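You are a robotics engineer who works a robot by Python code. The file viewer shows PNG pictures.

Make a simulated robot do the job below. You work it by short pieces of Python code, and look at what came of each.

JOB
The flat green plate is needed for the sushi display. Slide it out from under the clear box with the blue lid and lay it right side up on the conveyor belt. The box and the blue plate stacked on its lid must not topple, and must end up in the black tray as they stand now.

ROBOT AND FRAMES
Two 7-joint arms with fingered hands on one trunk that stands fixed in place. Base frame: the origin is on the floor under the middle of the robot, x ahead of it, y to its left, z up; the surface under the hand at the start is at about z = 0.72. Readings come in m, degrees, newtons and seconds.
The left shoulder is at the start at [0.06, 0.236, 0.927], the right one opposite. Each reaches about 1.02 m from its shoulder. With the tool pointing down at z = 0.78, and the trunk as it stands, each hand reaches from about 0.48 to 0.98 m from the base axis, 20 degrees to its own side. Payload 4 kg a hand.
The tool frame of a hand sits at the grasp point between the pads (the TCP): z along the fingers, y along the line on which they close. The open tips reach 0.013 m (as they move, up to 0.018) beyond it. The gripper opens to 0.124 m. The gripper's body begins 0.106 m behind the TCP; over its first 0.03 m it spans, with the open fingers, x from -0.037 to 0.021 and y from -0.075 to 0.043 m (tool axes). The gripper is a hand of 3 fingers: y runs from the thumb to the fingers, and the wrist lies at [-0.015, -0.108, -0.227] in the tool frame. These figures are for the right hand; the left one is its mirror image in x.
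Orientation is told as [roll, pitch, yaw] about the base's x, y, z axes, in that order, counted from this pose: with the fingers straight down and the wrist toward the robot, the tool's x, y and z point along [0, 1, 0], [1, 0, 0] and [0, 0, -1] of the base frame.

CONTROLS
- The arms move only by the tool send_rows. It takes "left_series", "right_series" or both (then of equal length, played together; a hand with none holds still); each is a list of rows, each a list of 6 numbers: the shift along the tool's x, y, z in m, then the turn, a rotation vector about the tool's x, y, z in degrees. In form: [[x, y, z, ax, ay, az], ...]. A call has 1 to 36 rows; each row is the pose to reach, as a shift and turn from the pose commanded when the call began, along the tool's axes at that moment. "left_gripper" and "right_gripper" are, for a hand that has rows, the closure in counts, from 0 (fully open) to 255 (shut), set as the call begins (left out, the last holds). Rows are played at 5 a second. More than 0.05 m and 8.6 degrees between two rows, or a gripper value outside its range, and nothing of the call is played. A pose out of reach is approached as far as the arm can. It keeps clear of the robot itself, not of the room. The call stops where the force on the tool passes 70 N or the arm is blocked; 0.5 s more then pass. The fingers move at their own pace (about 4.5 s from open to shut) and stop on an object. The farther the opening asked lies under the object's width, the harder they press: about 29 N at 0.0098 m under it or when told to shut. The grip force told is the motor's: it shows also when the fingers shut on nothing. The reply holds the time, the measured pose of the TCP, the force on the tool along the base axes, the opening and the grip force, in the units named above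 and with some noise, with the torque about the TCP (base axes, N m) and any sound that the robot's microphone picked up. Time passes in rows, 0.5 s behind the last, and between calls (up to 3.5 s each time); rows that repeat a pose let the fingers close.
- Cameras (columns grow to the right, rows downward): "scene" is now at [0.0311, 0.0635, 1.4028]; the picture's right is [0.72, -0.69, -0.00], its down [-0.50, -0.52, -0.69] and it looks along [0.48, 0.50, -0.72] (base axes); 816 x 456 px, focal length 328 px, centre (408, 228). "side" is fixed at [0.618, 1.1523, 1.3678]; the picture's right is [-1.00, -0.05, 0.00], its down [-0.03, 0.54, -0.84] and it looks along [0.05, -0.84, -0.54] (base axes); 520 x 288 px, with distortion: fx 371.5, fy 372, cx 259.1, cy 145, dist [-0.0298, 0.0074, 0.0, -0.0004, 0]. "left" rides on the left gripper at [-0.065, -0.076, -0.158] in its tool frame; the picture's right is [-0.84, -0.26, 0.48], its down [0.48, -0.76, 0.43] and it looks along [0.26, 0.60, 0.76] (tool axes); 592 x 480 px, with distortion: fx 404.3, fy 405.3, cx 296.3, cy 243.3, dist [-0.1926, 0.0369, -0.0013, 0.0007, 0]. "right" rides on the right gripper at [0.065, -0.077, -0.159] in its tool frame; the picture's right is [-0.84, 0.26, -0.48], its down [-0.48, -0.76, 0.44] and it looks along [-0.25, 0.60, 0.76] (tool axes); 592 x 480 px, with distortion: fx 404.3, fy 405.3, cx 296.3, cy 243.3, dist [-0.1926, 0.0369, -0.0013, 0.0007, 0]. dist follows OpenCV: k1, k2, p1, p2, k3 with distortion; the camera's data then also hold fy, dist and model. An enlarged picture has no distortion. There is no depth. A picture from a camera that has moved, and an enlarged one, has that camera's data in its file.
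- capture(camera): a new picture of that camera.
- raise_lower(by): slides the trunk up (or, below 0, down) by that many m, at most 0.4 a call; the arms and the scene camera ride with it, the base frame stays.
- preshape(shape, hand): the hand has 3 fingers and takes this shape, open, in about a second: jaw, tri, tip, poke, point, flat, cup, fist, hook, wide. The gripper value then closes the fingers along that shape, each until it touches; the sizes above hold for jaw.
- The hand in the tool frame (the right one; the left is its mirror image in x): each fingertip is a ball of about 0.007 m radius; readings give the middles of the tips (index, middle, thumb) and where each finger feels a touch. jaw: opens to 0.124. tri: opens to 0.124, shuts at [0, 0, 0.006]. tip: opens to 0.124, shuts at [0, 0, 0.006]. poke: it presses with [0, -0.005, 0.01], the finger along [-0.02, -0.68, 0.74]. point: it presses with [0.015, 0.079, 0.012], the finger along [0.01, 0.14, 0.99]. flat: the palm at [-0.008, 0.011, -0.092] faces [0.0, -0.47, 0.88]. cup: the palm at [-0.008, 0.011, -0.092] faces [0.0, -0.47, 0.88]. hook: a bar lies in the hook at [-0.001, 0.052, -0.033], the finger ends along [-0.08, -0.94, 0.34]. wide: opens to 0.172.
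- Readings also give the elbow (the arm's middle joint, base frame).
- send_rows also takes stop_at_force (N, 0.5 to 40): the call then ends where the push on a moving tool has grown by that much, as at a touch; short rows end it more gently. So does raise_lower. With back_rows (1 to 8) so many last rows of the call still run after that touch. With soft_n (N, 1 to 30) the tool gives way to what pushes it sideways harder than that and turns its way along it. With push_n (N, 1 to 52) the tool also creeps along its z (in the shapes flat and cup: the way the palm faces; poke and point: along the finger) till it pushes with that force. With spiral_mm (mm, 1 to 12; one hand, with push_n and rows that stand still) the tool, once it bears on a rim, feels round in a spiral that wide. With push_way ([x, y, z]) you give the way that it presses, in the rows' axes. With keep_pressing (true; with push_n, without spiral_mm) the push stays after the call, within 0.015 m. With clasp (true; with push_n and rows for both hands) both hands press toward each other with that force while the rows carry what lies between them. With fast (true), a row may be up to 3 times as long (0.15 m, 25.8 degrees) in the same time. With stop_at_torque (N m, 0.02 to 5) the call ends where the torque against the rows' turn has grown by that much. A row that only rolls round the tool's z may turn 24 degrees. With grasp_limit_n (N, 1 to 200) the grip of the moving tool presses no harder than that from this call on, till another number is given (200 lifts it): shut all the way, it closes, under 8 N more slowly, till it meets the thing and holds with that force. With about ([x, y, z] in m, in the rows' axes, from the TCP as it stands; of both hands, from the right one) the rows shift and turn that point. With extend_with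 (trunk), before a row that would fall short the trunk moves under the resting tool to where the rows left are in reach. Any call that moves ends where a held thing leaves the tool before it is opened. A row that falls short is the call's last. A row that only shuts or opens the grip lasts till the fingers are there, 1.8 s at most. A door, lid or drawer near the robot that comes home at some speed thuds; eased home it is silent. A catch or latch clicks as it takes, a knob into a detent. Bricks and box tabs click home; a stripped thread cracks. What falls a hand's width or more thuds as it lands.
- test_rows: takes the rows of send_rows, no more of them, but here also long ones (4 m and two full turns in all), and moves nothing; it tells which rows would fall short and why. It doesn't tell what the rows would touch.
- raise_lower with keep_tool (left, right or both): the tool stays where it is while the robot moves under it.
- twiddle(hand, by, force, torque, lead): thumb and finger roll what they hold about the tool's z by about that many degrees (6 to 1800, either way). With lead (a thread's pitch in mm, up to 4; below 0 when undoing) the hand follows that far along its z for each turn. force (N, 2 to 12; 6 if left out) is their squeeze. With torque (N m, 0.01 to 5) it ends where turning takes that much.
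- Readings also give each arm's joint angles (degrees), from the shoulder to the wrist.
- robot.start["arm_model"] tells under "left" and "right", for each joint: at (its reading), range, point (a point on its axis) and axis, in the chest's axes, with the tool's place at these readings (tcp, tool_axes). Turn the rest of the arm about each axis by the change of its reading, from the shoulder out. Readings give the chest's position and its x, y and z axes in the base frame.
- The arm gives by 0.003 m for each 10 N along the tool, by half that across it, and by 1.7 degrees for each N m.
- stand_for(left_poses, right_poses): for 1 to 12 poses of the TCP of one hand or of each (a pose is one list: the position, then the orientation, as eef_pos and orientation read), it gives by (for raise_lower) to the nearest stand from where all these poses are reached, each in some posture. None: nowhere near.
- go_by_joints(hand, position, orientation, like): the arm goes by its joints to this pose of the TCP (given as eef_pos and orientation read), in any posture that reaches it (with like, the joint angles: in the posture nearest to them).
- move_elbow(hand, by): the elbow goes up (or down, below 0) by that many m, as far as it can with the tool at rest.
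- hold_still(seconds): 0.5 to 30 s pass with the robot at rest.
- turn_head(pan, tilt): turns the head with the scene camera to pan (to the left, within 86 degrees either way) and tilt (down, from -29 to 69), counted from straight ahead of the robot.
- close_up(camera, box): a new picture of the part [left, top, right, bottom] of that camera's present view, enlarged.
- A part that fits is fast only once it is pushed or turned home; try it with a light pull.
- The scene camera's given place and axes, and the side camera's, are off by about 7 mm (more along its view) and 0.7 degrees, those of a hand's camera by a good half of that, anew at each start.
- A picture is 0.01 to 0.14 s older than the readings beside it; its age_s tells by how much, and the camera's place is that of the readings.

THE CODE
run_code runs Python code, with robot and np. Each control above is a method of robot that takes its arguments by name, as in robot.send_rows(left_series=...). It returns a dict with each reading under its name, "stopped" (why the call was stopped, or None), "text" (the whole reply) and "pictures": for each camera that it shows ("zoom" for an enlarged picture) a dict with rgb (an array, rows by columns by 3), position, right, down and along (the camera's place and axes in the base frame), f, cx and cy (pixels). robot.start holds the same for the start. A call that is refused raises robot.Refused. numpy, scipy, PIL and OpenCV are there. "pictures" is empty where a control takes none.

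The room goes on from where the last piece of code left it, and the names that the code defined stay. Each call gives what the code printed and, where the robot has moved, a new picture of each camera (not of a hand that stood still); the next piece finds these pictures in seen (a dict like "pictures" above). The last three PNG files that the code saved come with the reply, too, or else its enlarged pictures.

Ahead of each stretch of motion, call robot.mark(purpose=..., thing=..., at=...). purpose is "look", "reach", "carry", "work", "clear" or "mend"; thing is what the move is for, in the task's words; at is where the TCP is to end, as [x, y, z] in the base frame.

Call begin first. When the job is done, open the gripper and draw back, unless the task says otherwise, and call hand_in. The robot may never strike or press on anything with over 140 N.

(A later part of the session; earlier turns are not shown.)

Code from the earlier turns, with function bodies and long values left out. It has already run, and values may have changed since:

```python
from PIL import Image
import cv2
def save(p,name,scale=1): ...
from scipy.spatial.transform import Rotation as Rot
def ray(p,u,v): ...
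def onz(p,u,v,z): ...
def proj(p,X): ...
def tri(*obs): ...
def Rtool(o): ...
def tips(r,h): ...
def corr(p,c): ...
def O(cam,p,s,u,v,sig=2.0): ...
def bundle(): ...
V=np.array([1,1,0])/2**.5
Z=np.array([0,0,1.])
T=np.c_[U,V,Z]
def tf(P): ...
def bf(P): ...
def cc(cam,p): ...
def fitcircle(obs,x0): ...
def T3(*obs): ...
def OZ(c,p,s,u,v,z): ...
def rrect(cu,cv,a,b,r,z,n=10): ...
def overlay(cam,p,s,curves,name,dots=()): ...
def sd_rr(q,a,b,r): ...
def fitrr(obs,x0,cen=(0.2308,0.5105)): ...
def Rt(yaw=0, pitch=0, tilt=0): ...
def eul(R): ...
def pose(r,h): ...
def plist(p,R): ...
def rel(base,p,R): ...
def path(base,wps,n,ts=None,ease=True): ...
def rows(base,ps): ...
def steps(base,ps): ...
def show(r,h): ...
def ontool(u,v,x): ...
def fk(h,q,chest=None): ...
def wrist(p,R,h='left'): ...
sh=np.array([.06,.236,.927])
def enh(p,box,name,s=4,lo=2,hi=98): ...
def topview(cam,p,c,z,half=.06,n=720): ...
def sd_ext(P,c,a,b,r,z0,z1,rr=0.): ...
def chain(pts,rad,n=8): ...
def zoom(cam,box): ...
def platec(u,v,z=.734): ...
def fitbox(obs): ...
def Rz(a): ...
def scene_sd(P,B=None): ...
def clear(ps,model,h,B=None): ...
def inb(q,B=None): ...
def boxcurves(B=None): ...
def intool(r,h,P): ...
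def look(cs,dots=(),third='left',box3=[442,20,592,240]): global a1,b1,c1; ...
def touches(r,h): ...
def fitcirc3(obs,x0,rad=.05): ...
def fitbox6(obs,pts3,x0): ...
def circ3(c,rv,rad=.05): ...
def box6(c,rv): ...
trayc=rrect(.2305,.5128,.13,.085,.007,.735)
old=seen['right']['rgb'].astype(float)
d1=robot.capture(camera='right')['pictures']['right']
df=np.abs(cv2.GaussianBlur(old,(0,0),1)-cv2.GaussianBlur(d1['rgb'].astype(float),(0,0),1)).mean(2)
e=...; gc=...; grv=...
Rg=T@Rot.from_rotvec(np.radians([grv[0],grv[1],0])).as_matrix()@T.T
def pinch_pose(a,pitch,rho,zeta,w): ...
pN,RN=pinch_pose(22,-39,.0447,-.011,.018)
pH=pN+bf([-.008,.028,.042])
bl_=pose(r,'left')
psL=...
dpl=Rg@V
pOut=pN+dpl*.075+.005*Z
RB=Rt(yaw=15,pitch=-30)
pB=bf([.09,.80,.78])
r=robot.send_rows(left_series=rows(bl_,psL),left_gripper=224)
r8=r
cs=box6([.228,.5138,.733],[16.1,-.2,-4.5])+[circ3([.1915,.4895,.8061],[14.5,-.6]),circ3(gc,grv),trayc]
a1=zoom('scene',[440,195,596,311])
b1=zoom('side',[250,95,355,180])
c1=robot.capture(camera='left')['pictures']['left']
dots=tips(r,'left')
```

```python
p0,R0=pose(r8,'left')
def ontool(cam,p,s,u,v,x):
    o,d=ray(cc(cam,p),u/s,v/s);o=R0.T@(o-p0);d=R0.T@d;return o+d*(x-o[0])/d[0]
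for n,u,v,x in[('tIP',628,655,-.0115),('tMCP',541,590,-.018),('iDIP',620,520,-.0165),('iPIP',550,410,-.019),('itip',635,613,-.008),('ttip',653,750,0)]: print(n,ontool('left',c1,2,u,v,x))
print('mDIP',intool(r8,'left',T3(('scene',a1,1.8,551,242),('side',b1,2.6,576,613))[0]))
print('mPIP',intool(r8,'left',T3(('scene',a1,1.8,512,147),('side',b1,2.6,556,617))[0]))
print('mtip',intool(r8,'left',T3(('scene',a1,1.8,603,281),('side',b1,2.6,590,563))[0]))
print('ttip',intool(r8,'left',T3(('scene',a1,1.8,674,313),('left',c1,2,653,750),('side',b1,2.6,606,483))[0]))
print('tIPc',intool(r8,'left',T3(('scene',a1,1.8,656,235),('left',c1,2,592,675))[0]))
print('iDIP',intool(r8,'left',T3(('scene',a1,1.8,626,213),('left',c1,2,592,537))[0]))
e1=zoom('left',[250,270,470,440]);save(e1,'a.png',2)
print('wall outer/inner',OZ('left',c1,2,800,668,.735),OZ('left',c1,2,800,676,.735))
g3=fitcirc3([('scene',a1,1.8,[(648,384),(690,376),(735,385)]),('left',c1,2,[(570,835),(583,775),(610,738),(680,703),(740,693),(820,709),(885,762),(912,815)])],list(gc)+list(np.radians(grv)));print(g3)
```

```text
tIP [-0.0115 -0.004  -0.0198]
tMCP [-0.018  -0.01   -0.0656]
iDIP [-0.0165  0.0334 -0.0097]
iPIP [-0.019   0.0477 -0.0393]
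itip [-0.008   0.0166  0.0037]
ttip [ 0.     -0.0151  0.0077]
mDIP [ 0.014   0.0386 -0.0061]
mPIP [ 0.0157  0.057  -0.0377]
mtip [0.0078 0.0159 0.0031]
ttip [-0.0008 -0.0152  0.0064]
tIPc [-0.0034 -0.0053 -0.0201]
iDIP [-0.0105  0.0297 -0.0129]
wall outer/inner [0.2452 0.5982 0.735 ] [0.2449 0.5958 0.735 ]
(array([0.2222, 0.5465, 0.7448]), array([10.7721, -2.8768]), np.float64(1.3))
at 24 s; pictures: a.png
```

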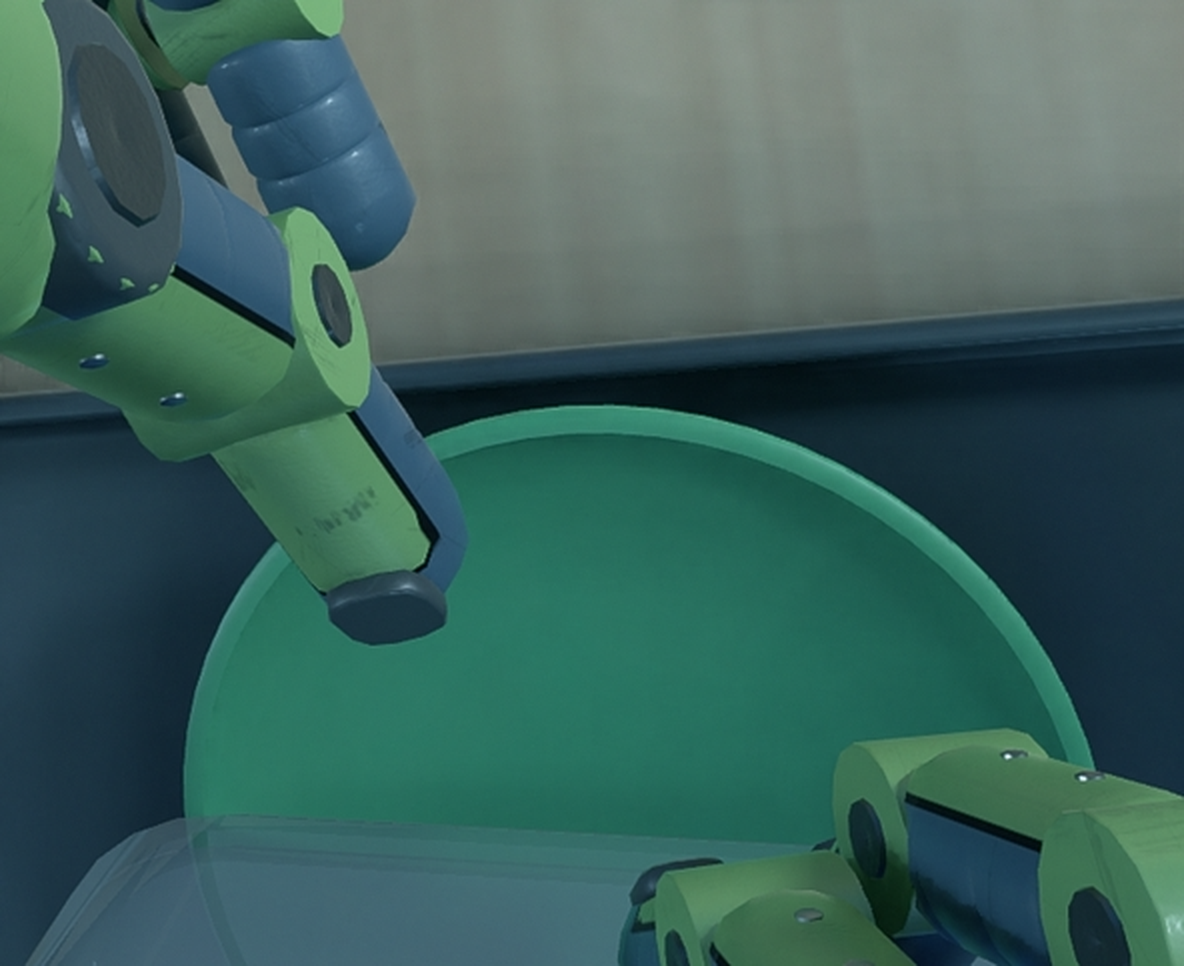

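```python
rr_=np.linspace(0,.0485,98);zz_=np.where(rr_<.02,-.008,-.008*(1-((rr_-.02)/.0285)**2))
def plate_sd(P,c=None,rv=None):
    c=gc if c is None else c;rv=grv if rv is None else rv
    Q=(P-c)@Rot.from_rotvec(np.radians([rv[0],rv[1],0])).as_matrix()
    D=np.hypot(np.hypot(Q[:,0],Q[:,1])[:,None]-rr_,Q[:,2:3]-zz_)
    return D.min(1)-.0015,rr_[D.argmin(1)]
def wall_sd(P): return np.hypot(np.maximum(np.abs(P[:,1]-.5962)-.0018,0),np.maximum(P[:,2]-.735,0))
PIN=dict(thumb=np.array(chain([[-.0003,-.0155,.0075],[-.002,-.005,-.02],[-.004,-.01,-.065]],[.0072,.008,.012],14)),
 index=np.array(chain([[-.008,.0152,.0042],[-.009,.032,-.011],[-.0105,.047,-.04]],[.007,.008,.009],14)),
 middle=np.array(chain([[.009,.0162,.004],[.008,.0386,-.006],[.009,.057,-.038]],[.007,.008,.009],14)))
gc=np.array([.2238,.5468,.7421])
def pclear(p,R):
    o={}
    for k,M in PIN.items():
        P=tf(p+M[:,:3]@R.T);d,rc=plate_sd(P);d=d-M[:,3];i=d.argmin()
        o[k]=(round(d[i]*1e3,1),round(rc[i]*1e3,1),round(float((wall_sd(P)-M[:,3]).min()*1e3),1))
    return {k:tuple(float(x) for x in v) for k,v in o.items()}
RN=Rt(yaw=10,pitch=-25,tilt=0)
pN=bf([.2235,.5955,.7437])-RN@PIN['index'][0,:3]
ain=Rot.from_rotvec(Z*np.radians(8)).apply(V*np.cos(np.radians(36))+Z*np.sin(np.radians(36)))
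bH=pose(r8,'left')
psN=path(bH,[(pN+ain*.026+.002*Z,RN),(pN+ain*.014,RN),(pN,RN)],12,ts=[.5,.73,1])
for p,R in psN: print(tf(p),pclear(p,R))
print(tf(pN+np.array(r8['left_fingertips'])@RN.T))
print(robot.test_rows(left_series=rows(bH,psN))['text'])
```

```text
[0.2038 0.6044 0.7927] {'thumb': (30.6, 48.5, 50.8), 'index': (31.1, 48.5, 45.5), 'middle': (30.6, 48.5, 41.8)}
[0.2058 0.6043 0.7898] {'thumb': (27.6, 48.5, 47.8), 'index': (28.3, 48.5, 42.6), 'middle': (28.2, 48.5, 39.4)}
[0.2083 0.6042 0.7859] {'thumb': (23.6, 48.5, 44.0), 'index': (24.8, 48.5, 38.7), 'middle': (25.2, 48.5, 36.2)}
[0.211  0.604  0.7813] {'thumb': (19.1, 48.5, 39.4), 'index': (21.1, 48.5, 34.2), 'middle': (21.9, 48.5, 32.3)}
[0.2132 0.6037 0.7763] {'thumb': (14.3, 48.5, 34.5), 'index': (17.7, 48.5, 29.4), 'middle': (18.7, 48.5, 28.0)}
[0.2148 0.6031 0.7712] {'thumb': (9.7, 48.5, 29.7), 'index': (15.1, 48.5, 24.8), 'middle': (16.0, 48.5, 23.5)}
[0.2156 0.5992 0.7663] {'thumb': (7.7, 48.5, 26.2), 'index': (10.3, 48.5, 18.6), 'middle': (11.0, 48.5, 17.3)}
[0.2161 0.5935 0.7622] {'thumb': (8.2, 40.5, 25.1), 'index': (4.8, 48.5, 12.1), 'middle': (5.3, 48.5, 11.0)}
[0.2167 0.5894 0.7589] {'thumb': (7.7, 33.5, 25.0), 'index': (2.1, 48.5, 7.5), 'middle': (2.3, 48.5, 6.7)}
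[0.2172 0.5861 0.7565] {'thumb': (7.0, 28.0, 25.5), 'index': (1.2, 47.5, 4.3), 'middle': (1.1, 48.5, 3.9)}
[0.2175 0.5837 0.7548] {'thumb': (6.3, 24.0, 25.9), 'index': (0.8, 45.0, 2.6), 'middle': (0.7, 46.0, 2.2)}
[0.2177 0.5823 0.7539] {'thumb': (5.9, 21.5, 26.2), 'index': (0.6, 43.5, 1.7), 'middle': (0.4, 45.0, 1.2)}
[[0.2238 0.5942 0.7436]
 [0.2061 0.5925 0.7428]
 [0.2211 0.5649 0.7529]]
every row is in reach
left fingertips at the last pose, as now bent (base frame): [[0.579, 0.263, 0.744], [0.566, 0.273, 0.744], [0.557, 0.245, 0.754]]
at 24 s; pictures: scene, side
```

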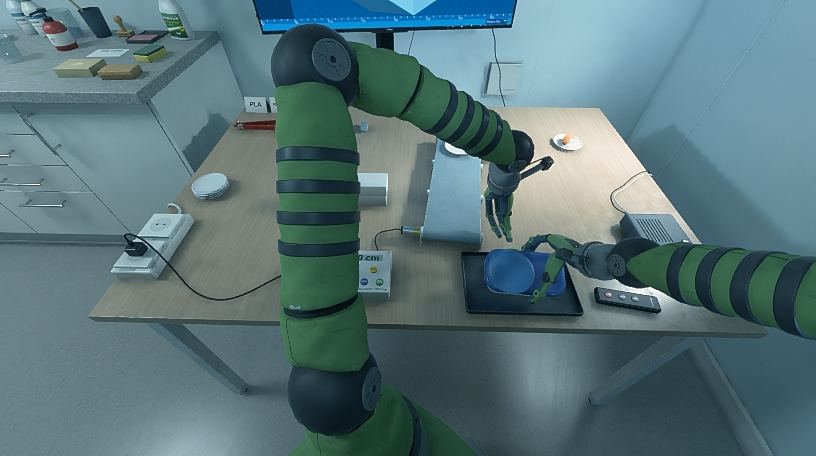

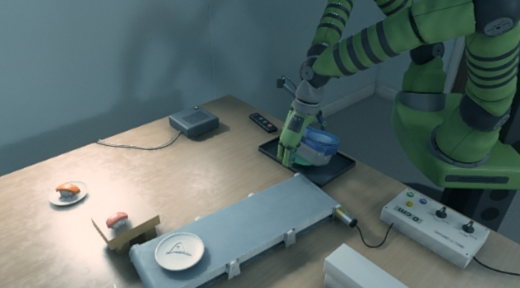

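```python
bH=((pose(r8,'left')[0]+pH)/2,pose(r8,'left')[1])
off=bf([0,.0025,-.001]);pN1=pN+bf([0,.001,0])
psN=path(bH,[(pN+ain*.026+.002*Z+off,RN),(pN+ain*.014+off,RN),(pN1,RN)],12,ts=[.5,.73,1])
print([pclear(*q) for q in psN[5::2]])
robot.mark(purpose='reach',thing='flat green plate',at=pN1.tolist())
r=robot.send_rows(left_series=rows(bH,psN),stop_at_force=3)
show(r,'left');r9=r;print('goal',tf(pN1),eul(RN),pclear(*pose(r,'left')),touches(r,'left'))
def look2(cs,dots=(),lbox=[200,220,480,460]):
    global a1,b1,c1
    a1=zoom('scene',[440,195,596,311]);b1=zoom('side',[250,105,355,190]);c1=zoom('left',lbox)
    overlay('scene',a1,1.8,cs,'a.png',dots);overlay('side',b1,2.6,cs,'b.png',dots);overlay('left',c1,2,cs,'c.png',dots)
cs=box6([.228,.5138,.733],[16.1,-.2,-4.5])+[circ3([.1915,.4895,.8061],[14.5,-.6]),circ3(gc,grv),trayc]
look2(cs,tips(r,'left'))
```

```text
[{'thumb': (7.9, 48.5, 28.2), 'index': (17.3, 48.5, 25.5), 'middle': (18.0, 48.5, 24.1)}, {'thumb': (5.9, 42.0, 22.9), 'index': (7.4, 48.5, 12.5), 'middle': (7.9, 48.5, 11.2)}, {'thumb': (5.9, 29.5, 24.0), 'index': (2.7, 48.0, 4.2), 'middle': (2.5, 48.5, 3.6)}, {'thumb': (5.6, 23.0, 25.5), 'index': (1.3, 44.5, 1.7), 'middle': (1.1, 45.5, 1.2)}]
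t 27.5 stopped None
left tcp(table) [0.2176 0.5843 0.7545] ori [-0.2, 24.9, 54.8] F(table) [ 0.5657 -0.5657 -0.1   ] M(table) [ 0.0141  0.0141 -0.03  ] w 0.0151 gf 0.1
 tips tool [[-0.0081, 0.014, 0.0049], [0.0097, 0.0156, 0.005], [-0.0003, -0.0156, 0.0084]]
 tips table [[0.2238, 0.5962, 0.7442], [0.206, 0.5945, 0.7434], [0.2209, 0.5669, 0.7534]]
  left joints allow a turn about the tool's z of [250.0, -150.0]
goal [0.2177 0.5833 0.7539] [ 0. 25. 55.] {'thumb': (5.8, 24.5, 25.3), 'index': (1.5, 45.0, 2.3), 'middle': (1.3, 46.5, 1.9)} []
at 28 s; pictures: scene, left, side, a.png, b.png, c.png
```

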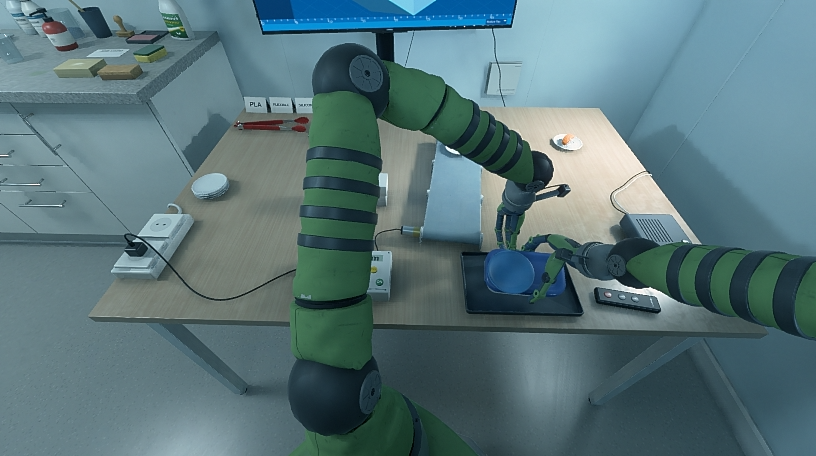

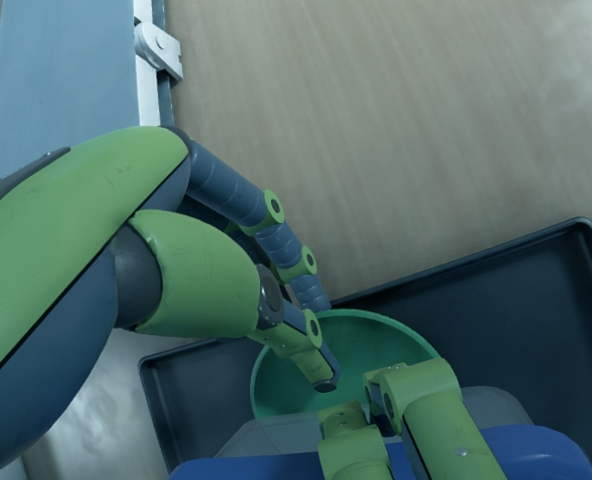

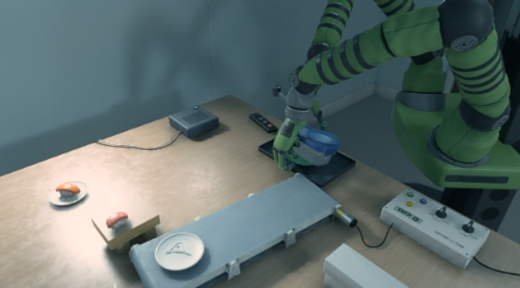

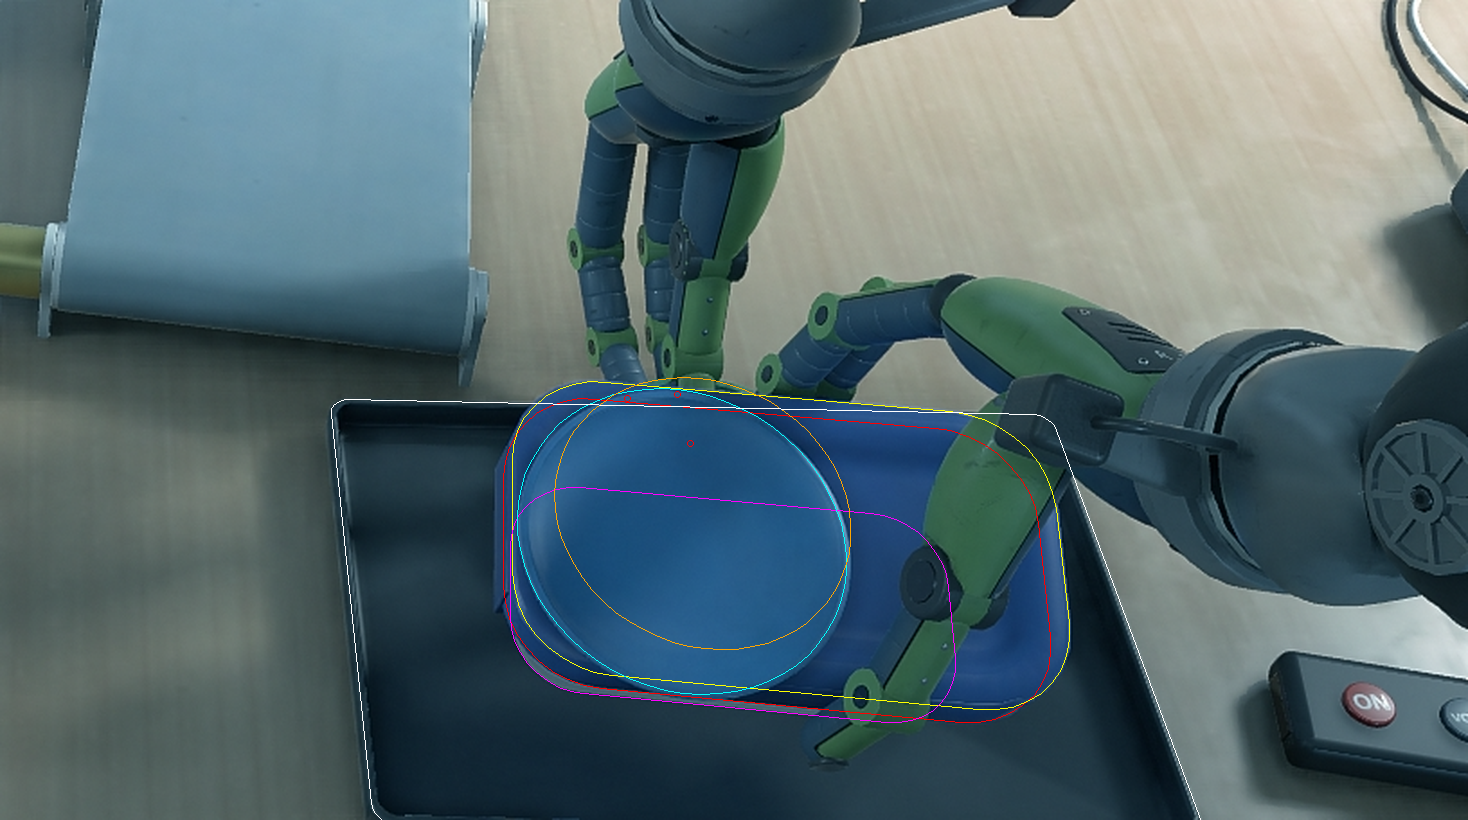

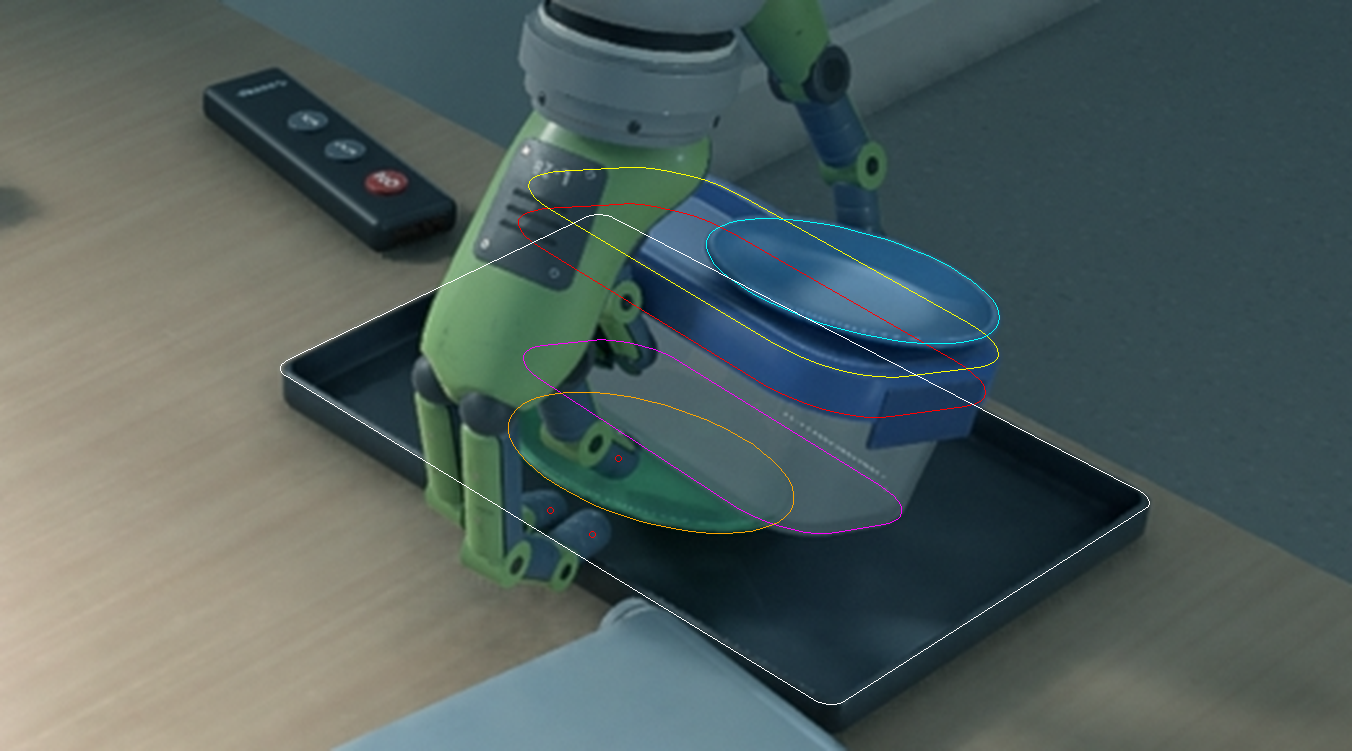

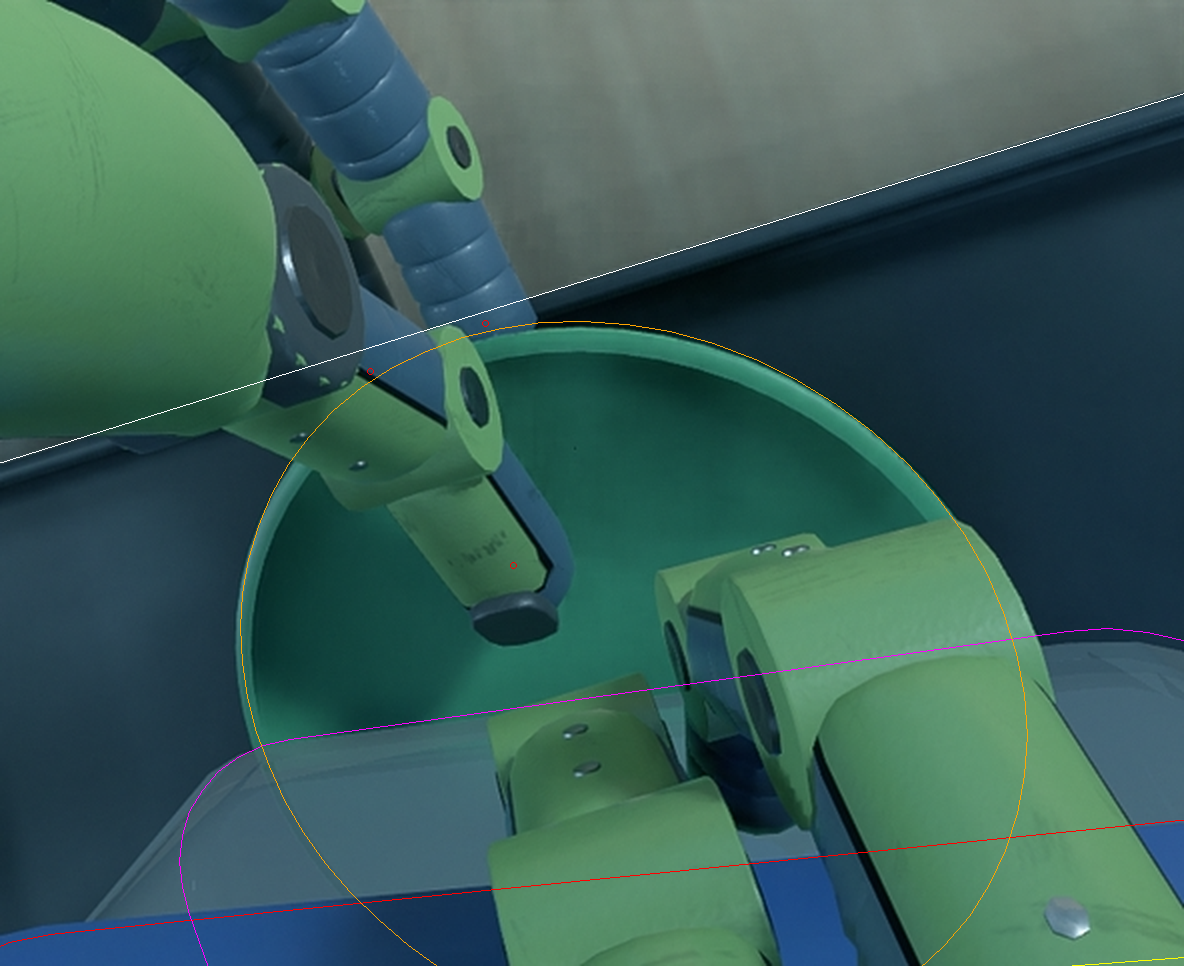

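```python
b=pose(r9,'left');pN2=b[0]+bf([0,-.004,-.0016])
robot.mark(purpose='reach',thing='flat green plate',at=pN2.tolist())
r=robot.send_rows(left_series=rows(b,path(b,[(pN2,b[1])],3,ease=False)),stop_at_force=2.5)
show(r,'left');print(pclear(*pose(r,'left')),touches(r,'left'));r10=r
e0=zoom('left',[200,220,480,460]);save(e0,'e0.png')
b=pose(r,'left');pN3=b[0]+b[1][:,1]*.004
r=robot.send_rows(left_series=rows(b,path(b,[(pN3,b[1])],2,ease=False)+[(pN3,b[1])]*3),left_gripper=255,grasp_limit_n=7.5)
show(r,'left');print(touches(r,'left'));r11=r;print(touches(r,'right'))
look2(cs,tips(r,'left'))
```

```text
t 28.7 stopped None
left tcp(table) [0.2162 0.5815 0.7528] ori [-0.1, 24.9, 54.8] F(table) [-0.6364  0.495   1.3   ] M(table) [ 0.0283 -0.0141  0.    ] w 0.0152 gf 0.0
 tips tool [[-0.0081, 0.014, 0.0049], [0.009, 0.0154, 0.004], [-0.0003, -0.0156, 0.0084]]
 tips table [[0.2224, 0.5934, 0.7425], [0.2053, 0.5921, 0.7427], [0.2196, 0.5641, 0.7517]]
  left_touch [None, [0.0098, 0.0231, 0.0079], None]
  left joints allow a turn about the tool's z of [250.0, -150.0]
{'thumb': (5.0, 20.5, 25.9), 'index': (1.0, 42.5, 0.6), 'middle': (1.0, 44.5, 0.0)} [None, [0.2036, 0.5972, 0.7359], None]
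t 30.2 stopped None
left tcp(table) [0.2171 0.5836 0.7524] ori [0.0, 25.1, 54.9] F(table) [0.7071 0.7071 1.6   ] M(table) [-0.0495 -0.0354  0.01  ] w 0.0054 gf 7.5
 tips tool [[-0.0087, 0.0083, 0.0058], [0.0088, 0.0092, 0.0045], [0.0004, -0.0098, 0.0082]]
 tips table [[0.2248, 0.5901, 0.7436], [0.2073, 0.5885, 0.7444], [0.2188, 0.5714, 0.7491]]
  left_mean force [-0.13, 0.08, 0.66]
  left_touch [[-0.0074, 0.0042, 0.0012], [0.0086, 0.0048, 0.0017], [-0.0004, -0.0051, 0.0108]]
  right_mean force [0.08, -0.06, -0.2]
  left joints allow a turn about the tool's z of [250.0, -150.0]
[[0.2238, 0.5882, 0.7495], [0.208, 0.5857, 0.7488], [0.2191, 0.5747, 0.7448]]
[]
at 30 s; pictures: scene, left, side, a.png, b.png, c.png
```

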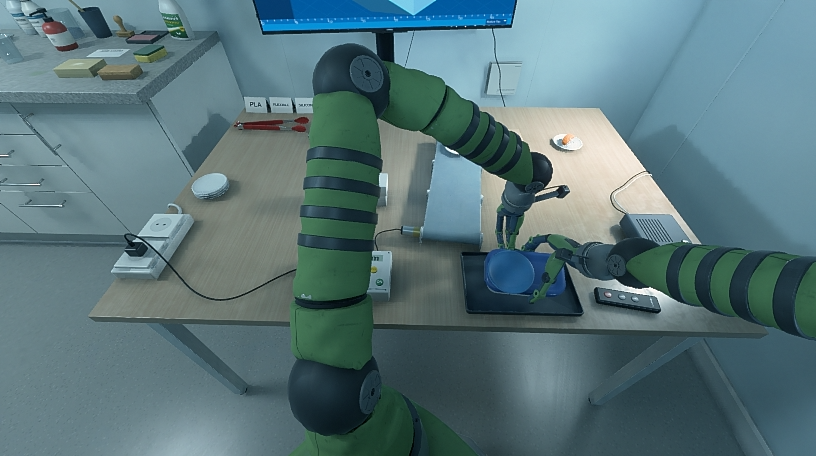

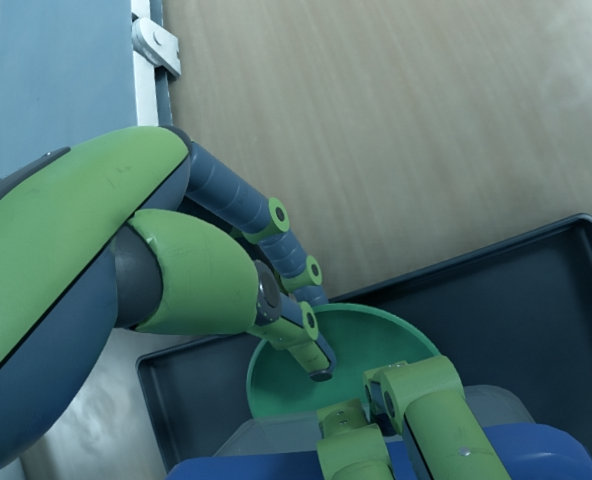

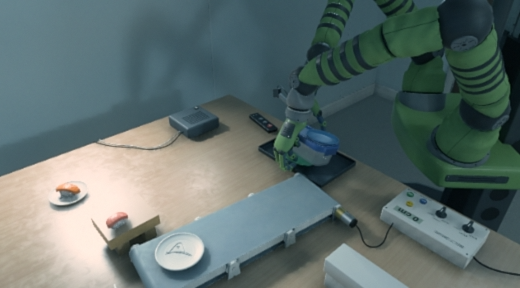

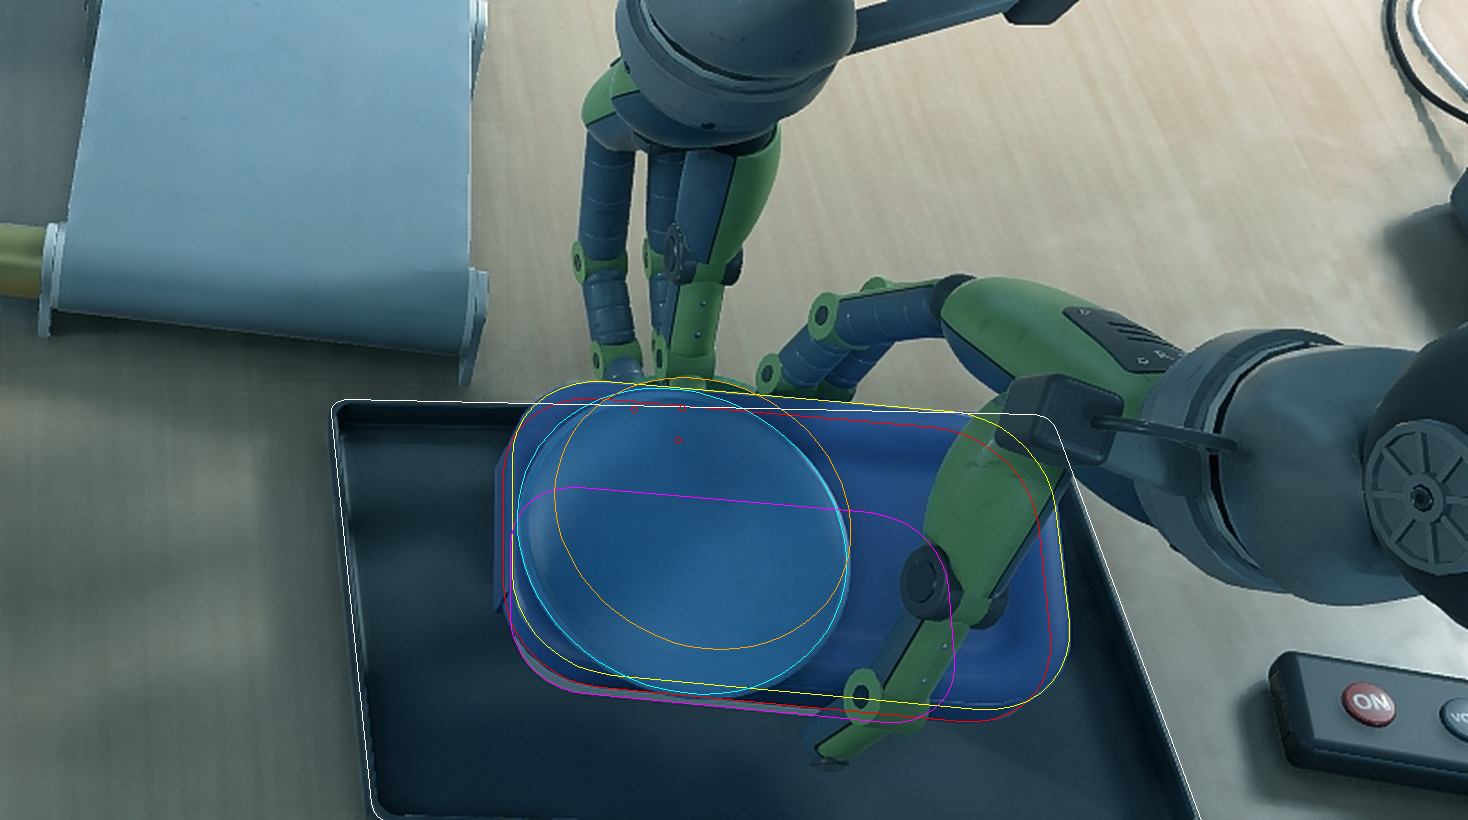

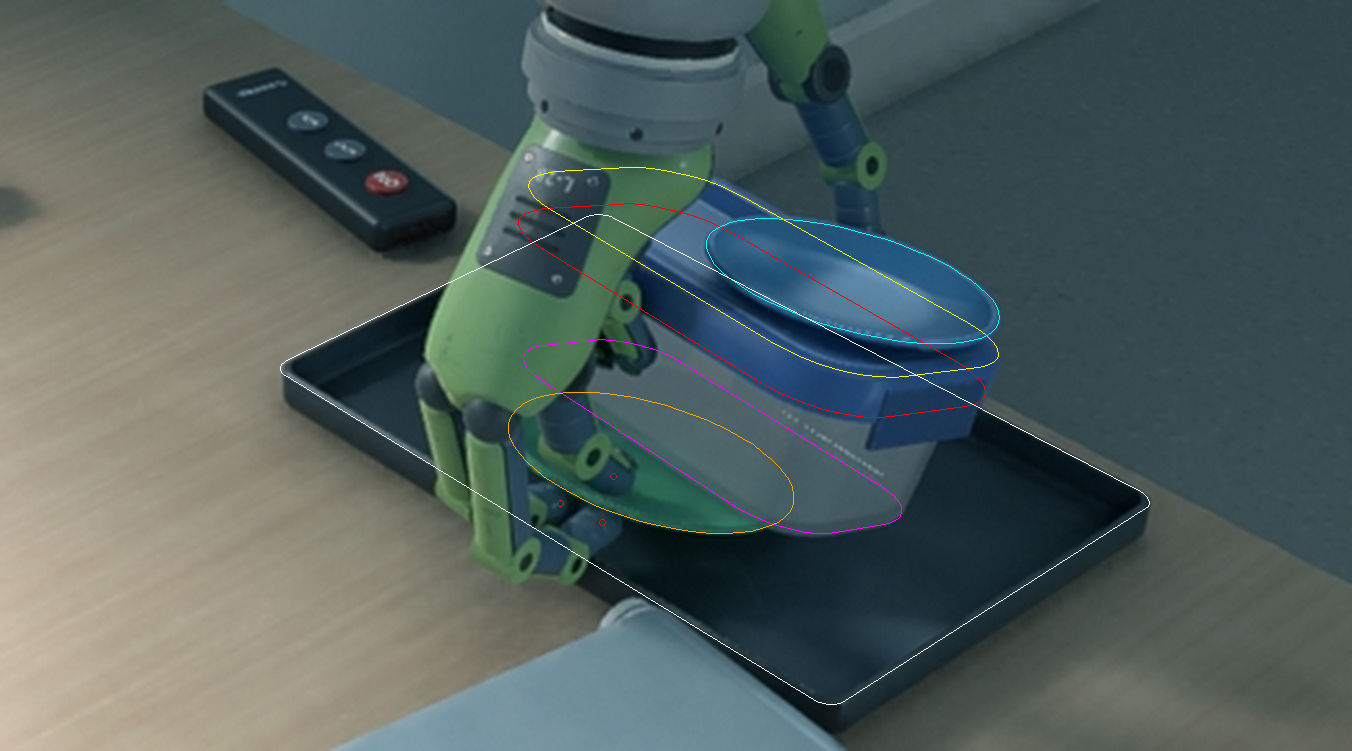

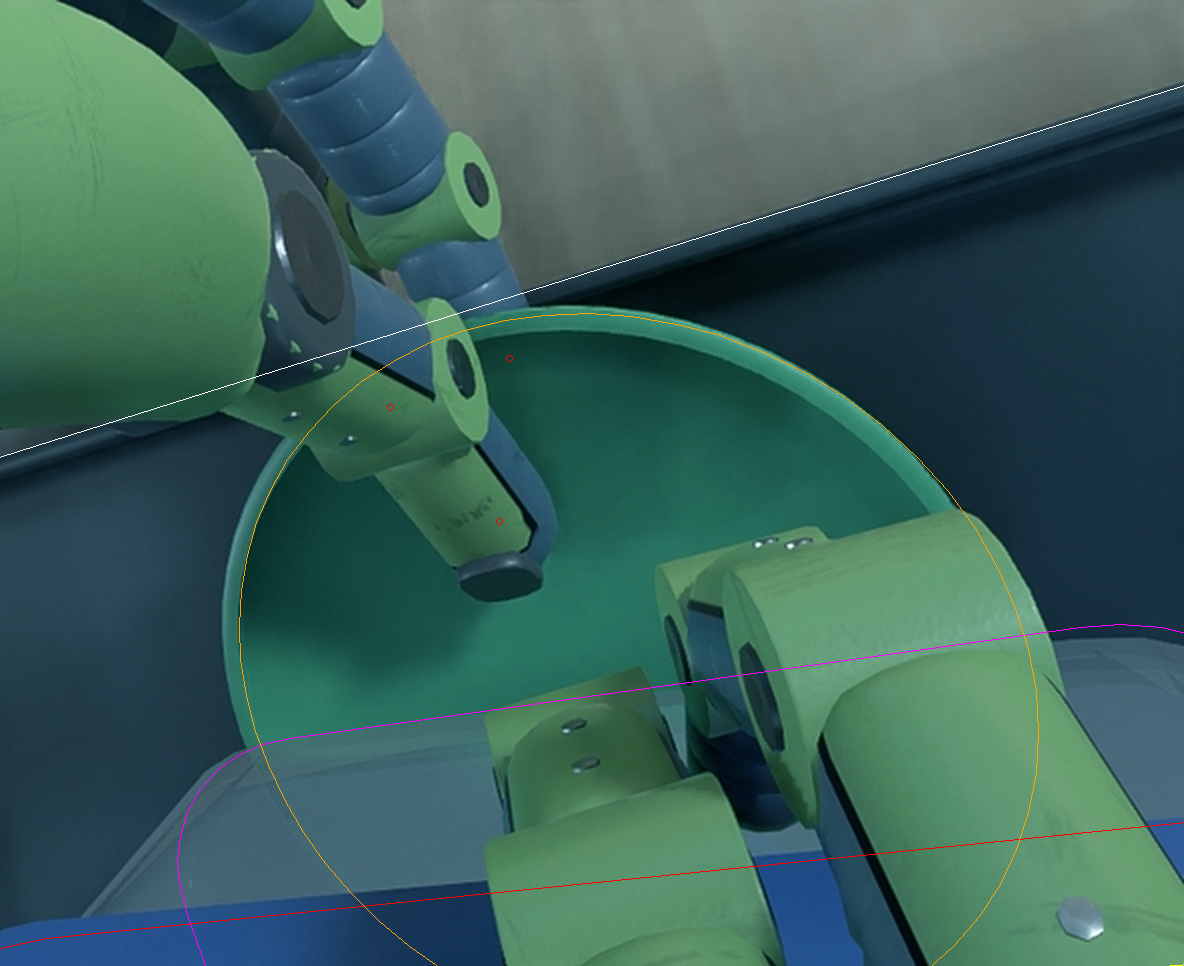

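```python
b=pose(r11,'left');FT=np.array([0,.0045,.0015])
f0=b[0]+b[1]@FT
def at_f(d,R): return (f0+bf(d)-R@FT,R)
Ra=Rt(yaw=10,pitch=-29);Rb_=Rt(yaw=10,pitch=-35)
w1=at_f([.004,.058,.0175],Ra);w2=at_f([.006,.076,.042],Rb_)
psO=path(b,[w1,w2],20,ts=[.72,1])
robot.mark(purpose='work',thing='flat green plate (slide it out from under the box)',at=w2[0].tolist())
r=robot.send_rows(left_series=rows(b,psO),stop_at_force=6)
show(r,'left');print(touches(r,'left'));show(r,'right');print(touches(r,'right'));r12=r
look2(cs,tips(r,'left'))
```

```text
t 35.0 stopped None
left tcp(table) [0.2239 0.6603 0.7921] ori [-0.2, 35.1, 55.1] F(table) [ 0.1414 -0.2828  0.    ] M(table) [ 0.    0.   -0.02] w 0.0036 gf 7.5
 tips tool [[-0.0085, 0.0067, 0.0047], [0.0107, 0.0088, 0.0047], [0.0001, -0.0075, 0.0083]]
 tips table [[0.2318, 0.6645, 0.7844], [0.2126, 0.6628, 0.7832], [0.2257, 0.6495, 0.7896]]
  left_touch [[-0.0066, 0.0017, 0.0034], [0.0102, 0.0025, 0.0026], [-0.0011, -0.0006, 0.0034]]
  left joints allow a turn about the tool's z of [170.0, -80.0]
[[0.2305, 0.6609, 0.7884], [0.2137, 0.659, 0.7885], [0.2254, 0.6581, 0.7897]]
t 35.0 stopped None
right tcp(table) [0.2369 0.4913 0.7841] ori [20.0, 0.0, 40.1] F(table) [ 0.0707  0.0707 -0.1   ] M(table) [ 0.0141 -0.     -0.03  ] w 0.0973 gf 0.1
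 tips tool [[0.0084, 0.0562, 0.0046], [-0.0073, 0.0559, 0.0057], [0.0001, -0.0583, 0.0039]]
 tips table [[0.2322, 0.5481, 0.7827], [0.2465, 0.5466, 0.7762], [0.2305, 0.4333, 0.7805]]
  left_touch [[-0.0066, 0.0017, 0.0034], [0.0102, 0.0025, 0.0026], [-0.0011, -0.0006, 0.0034]]
  left joints allow a turn about the tool's z of [170.0, -80.0]
[]
at 35 s; pictures: scene, left, side, a.png, b.png, c.png
```

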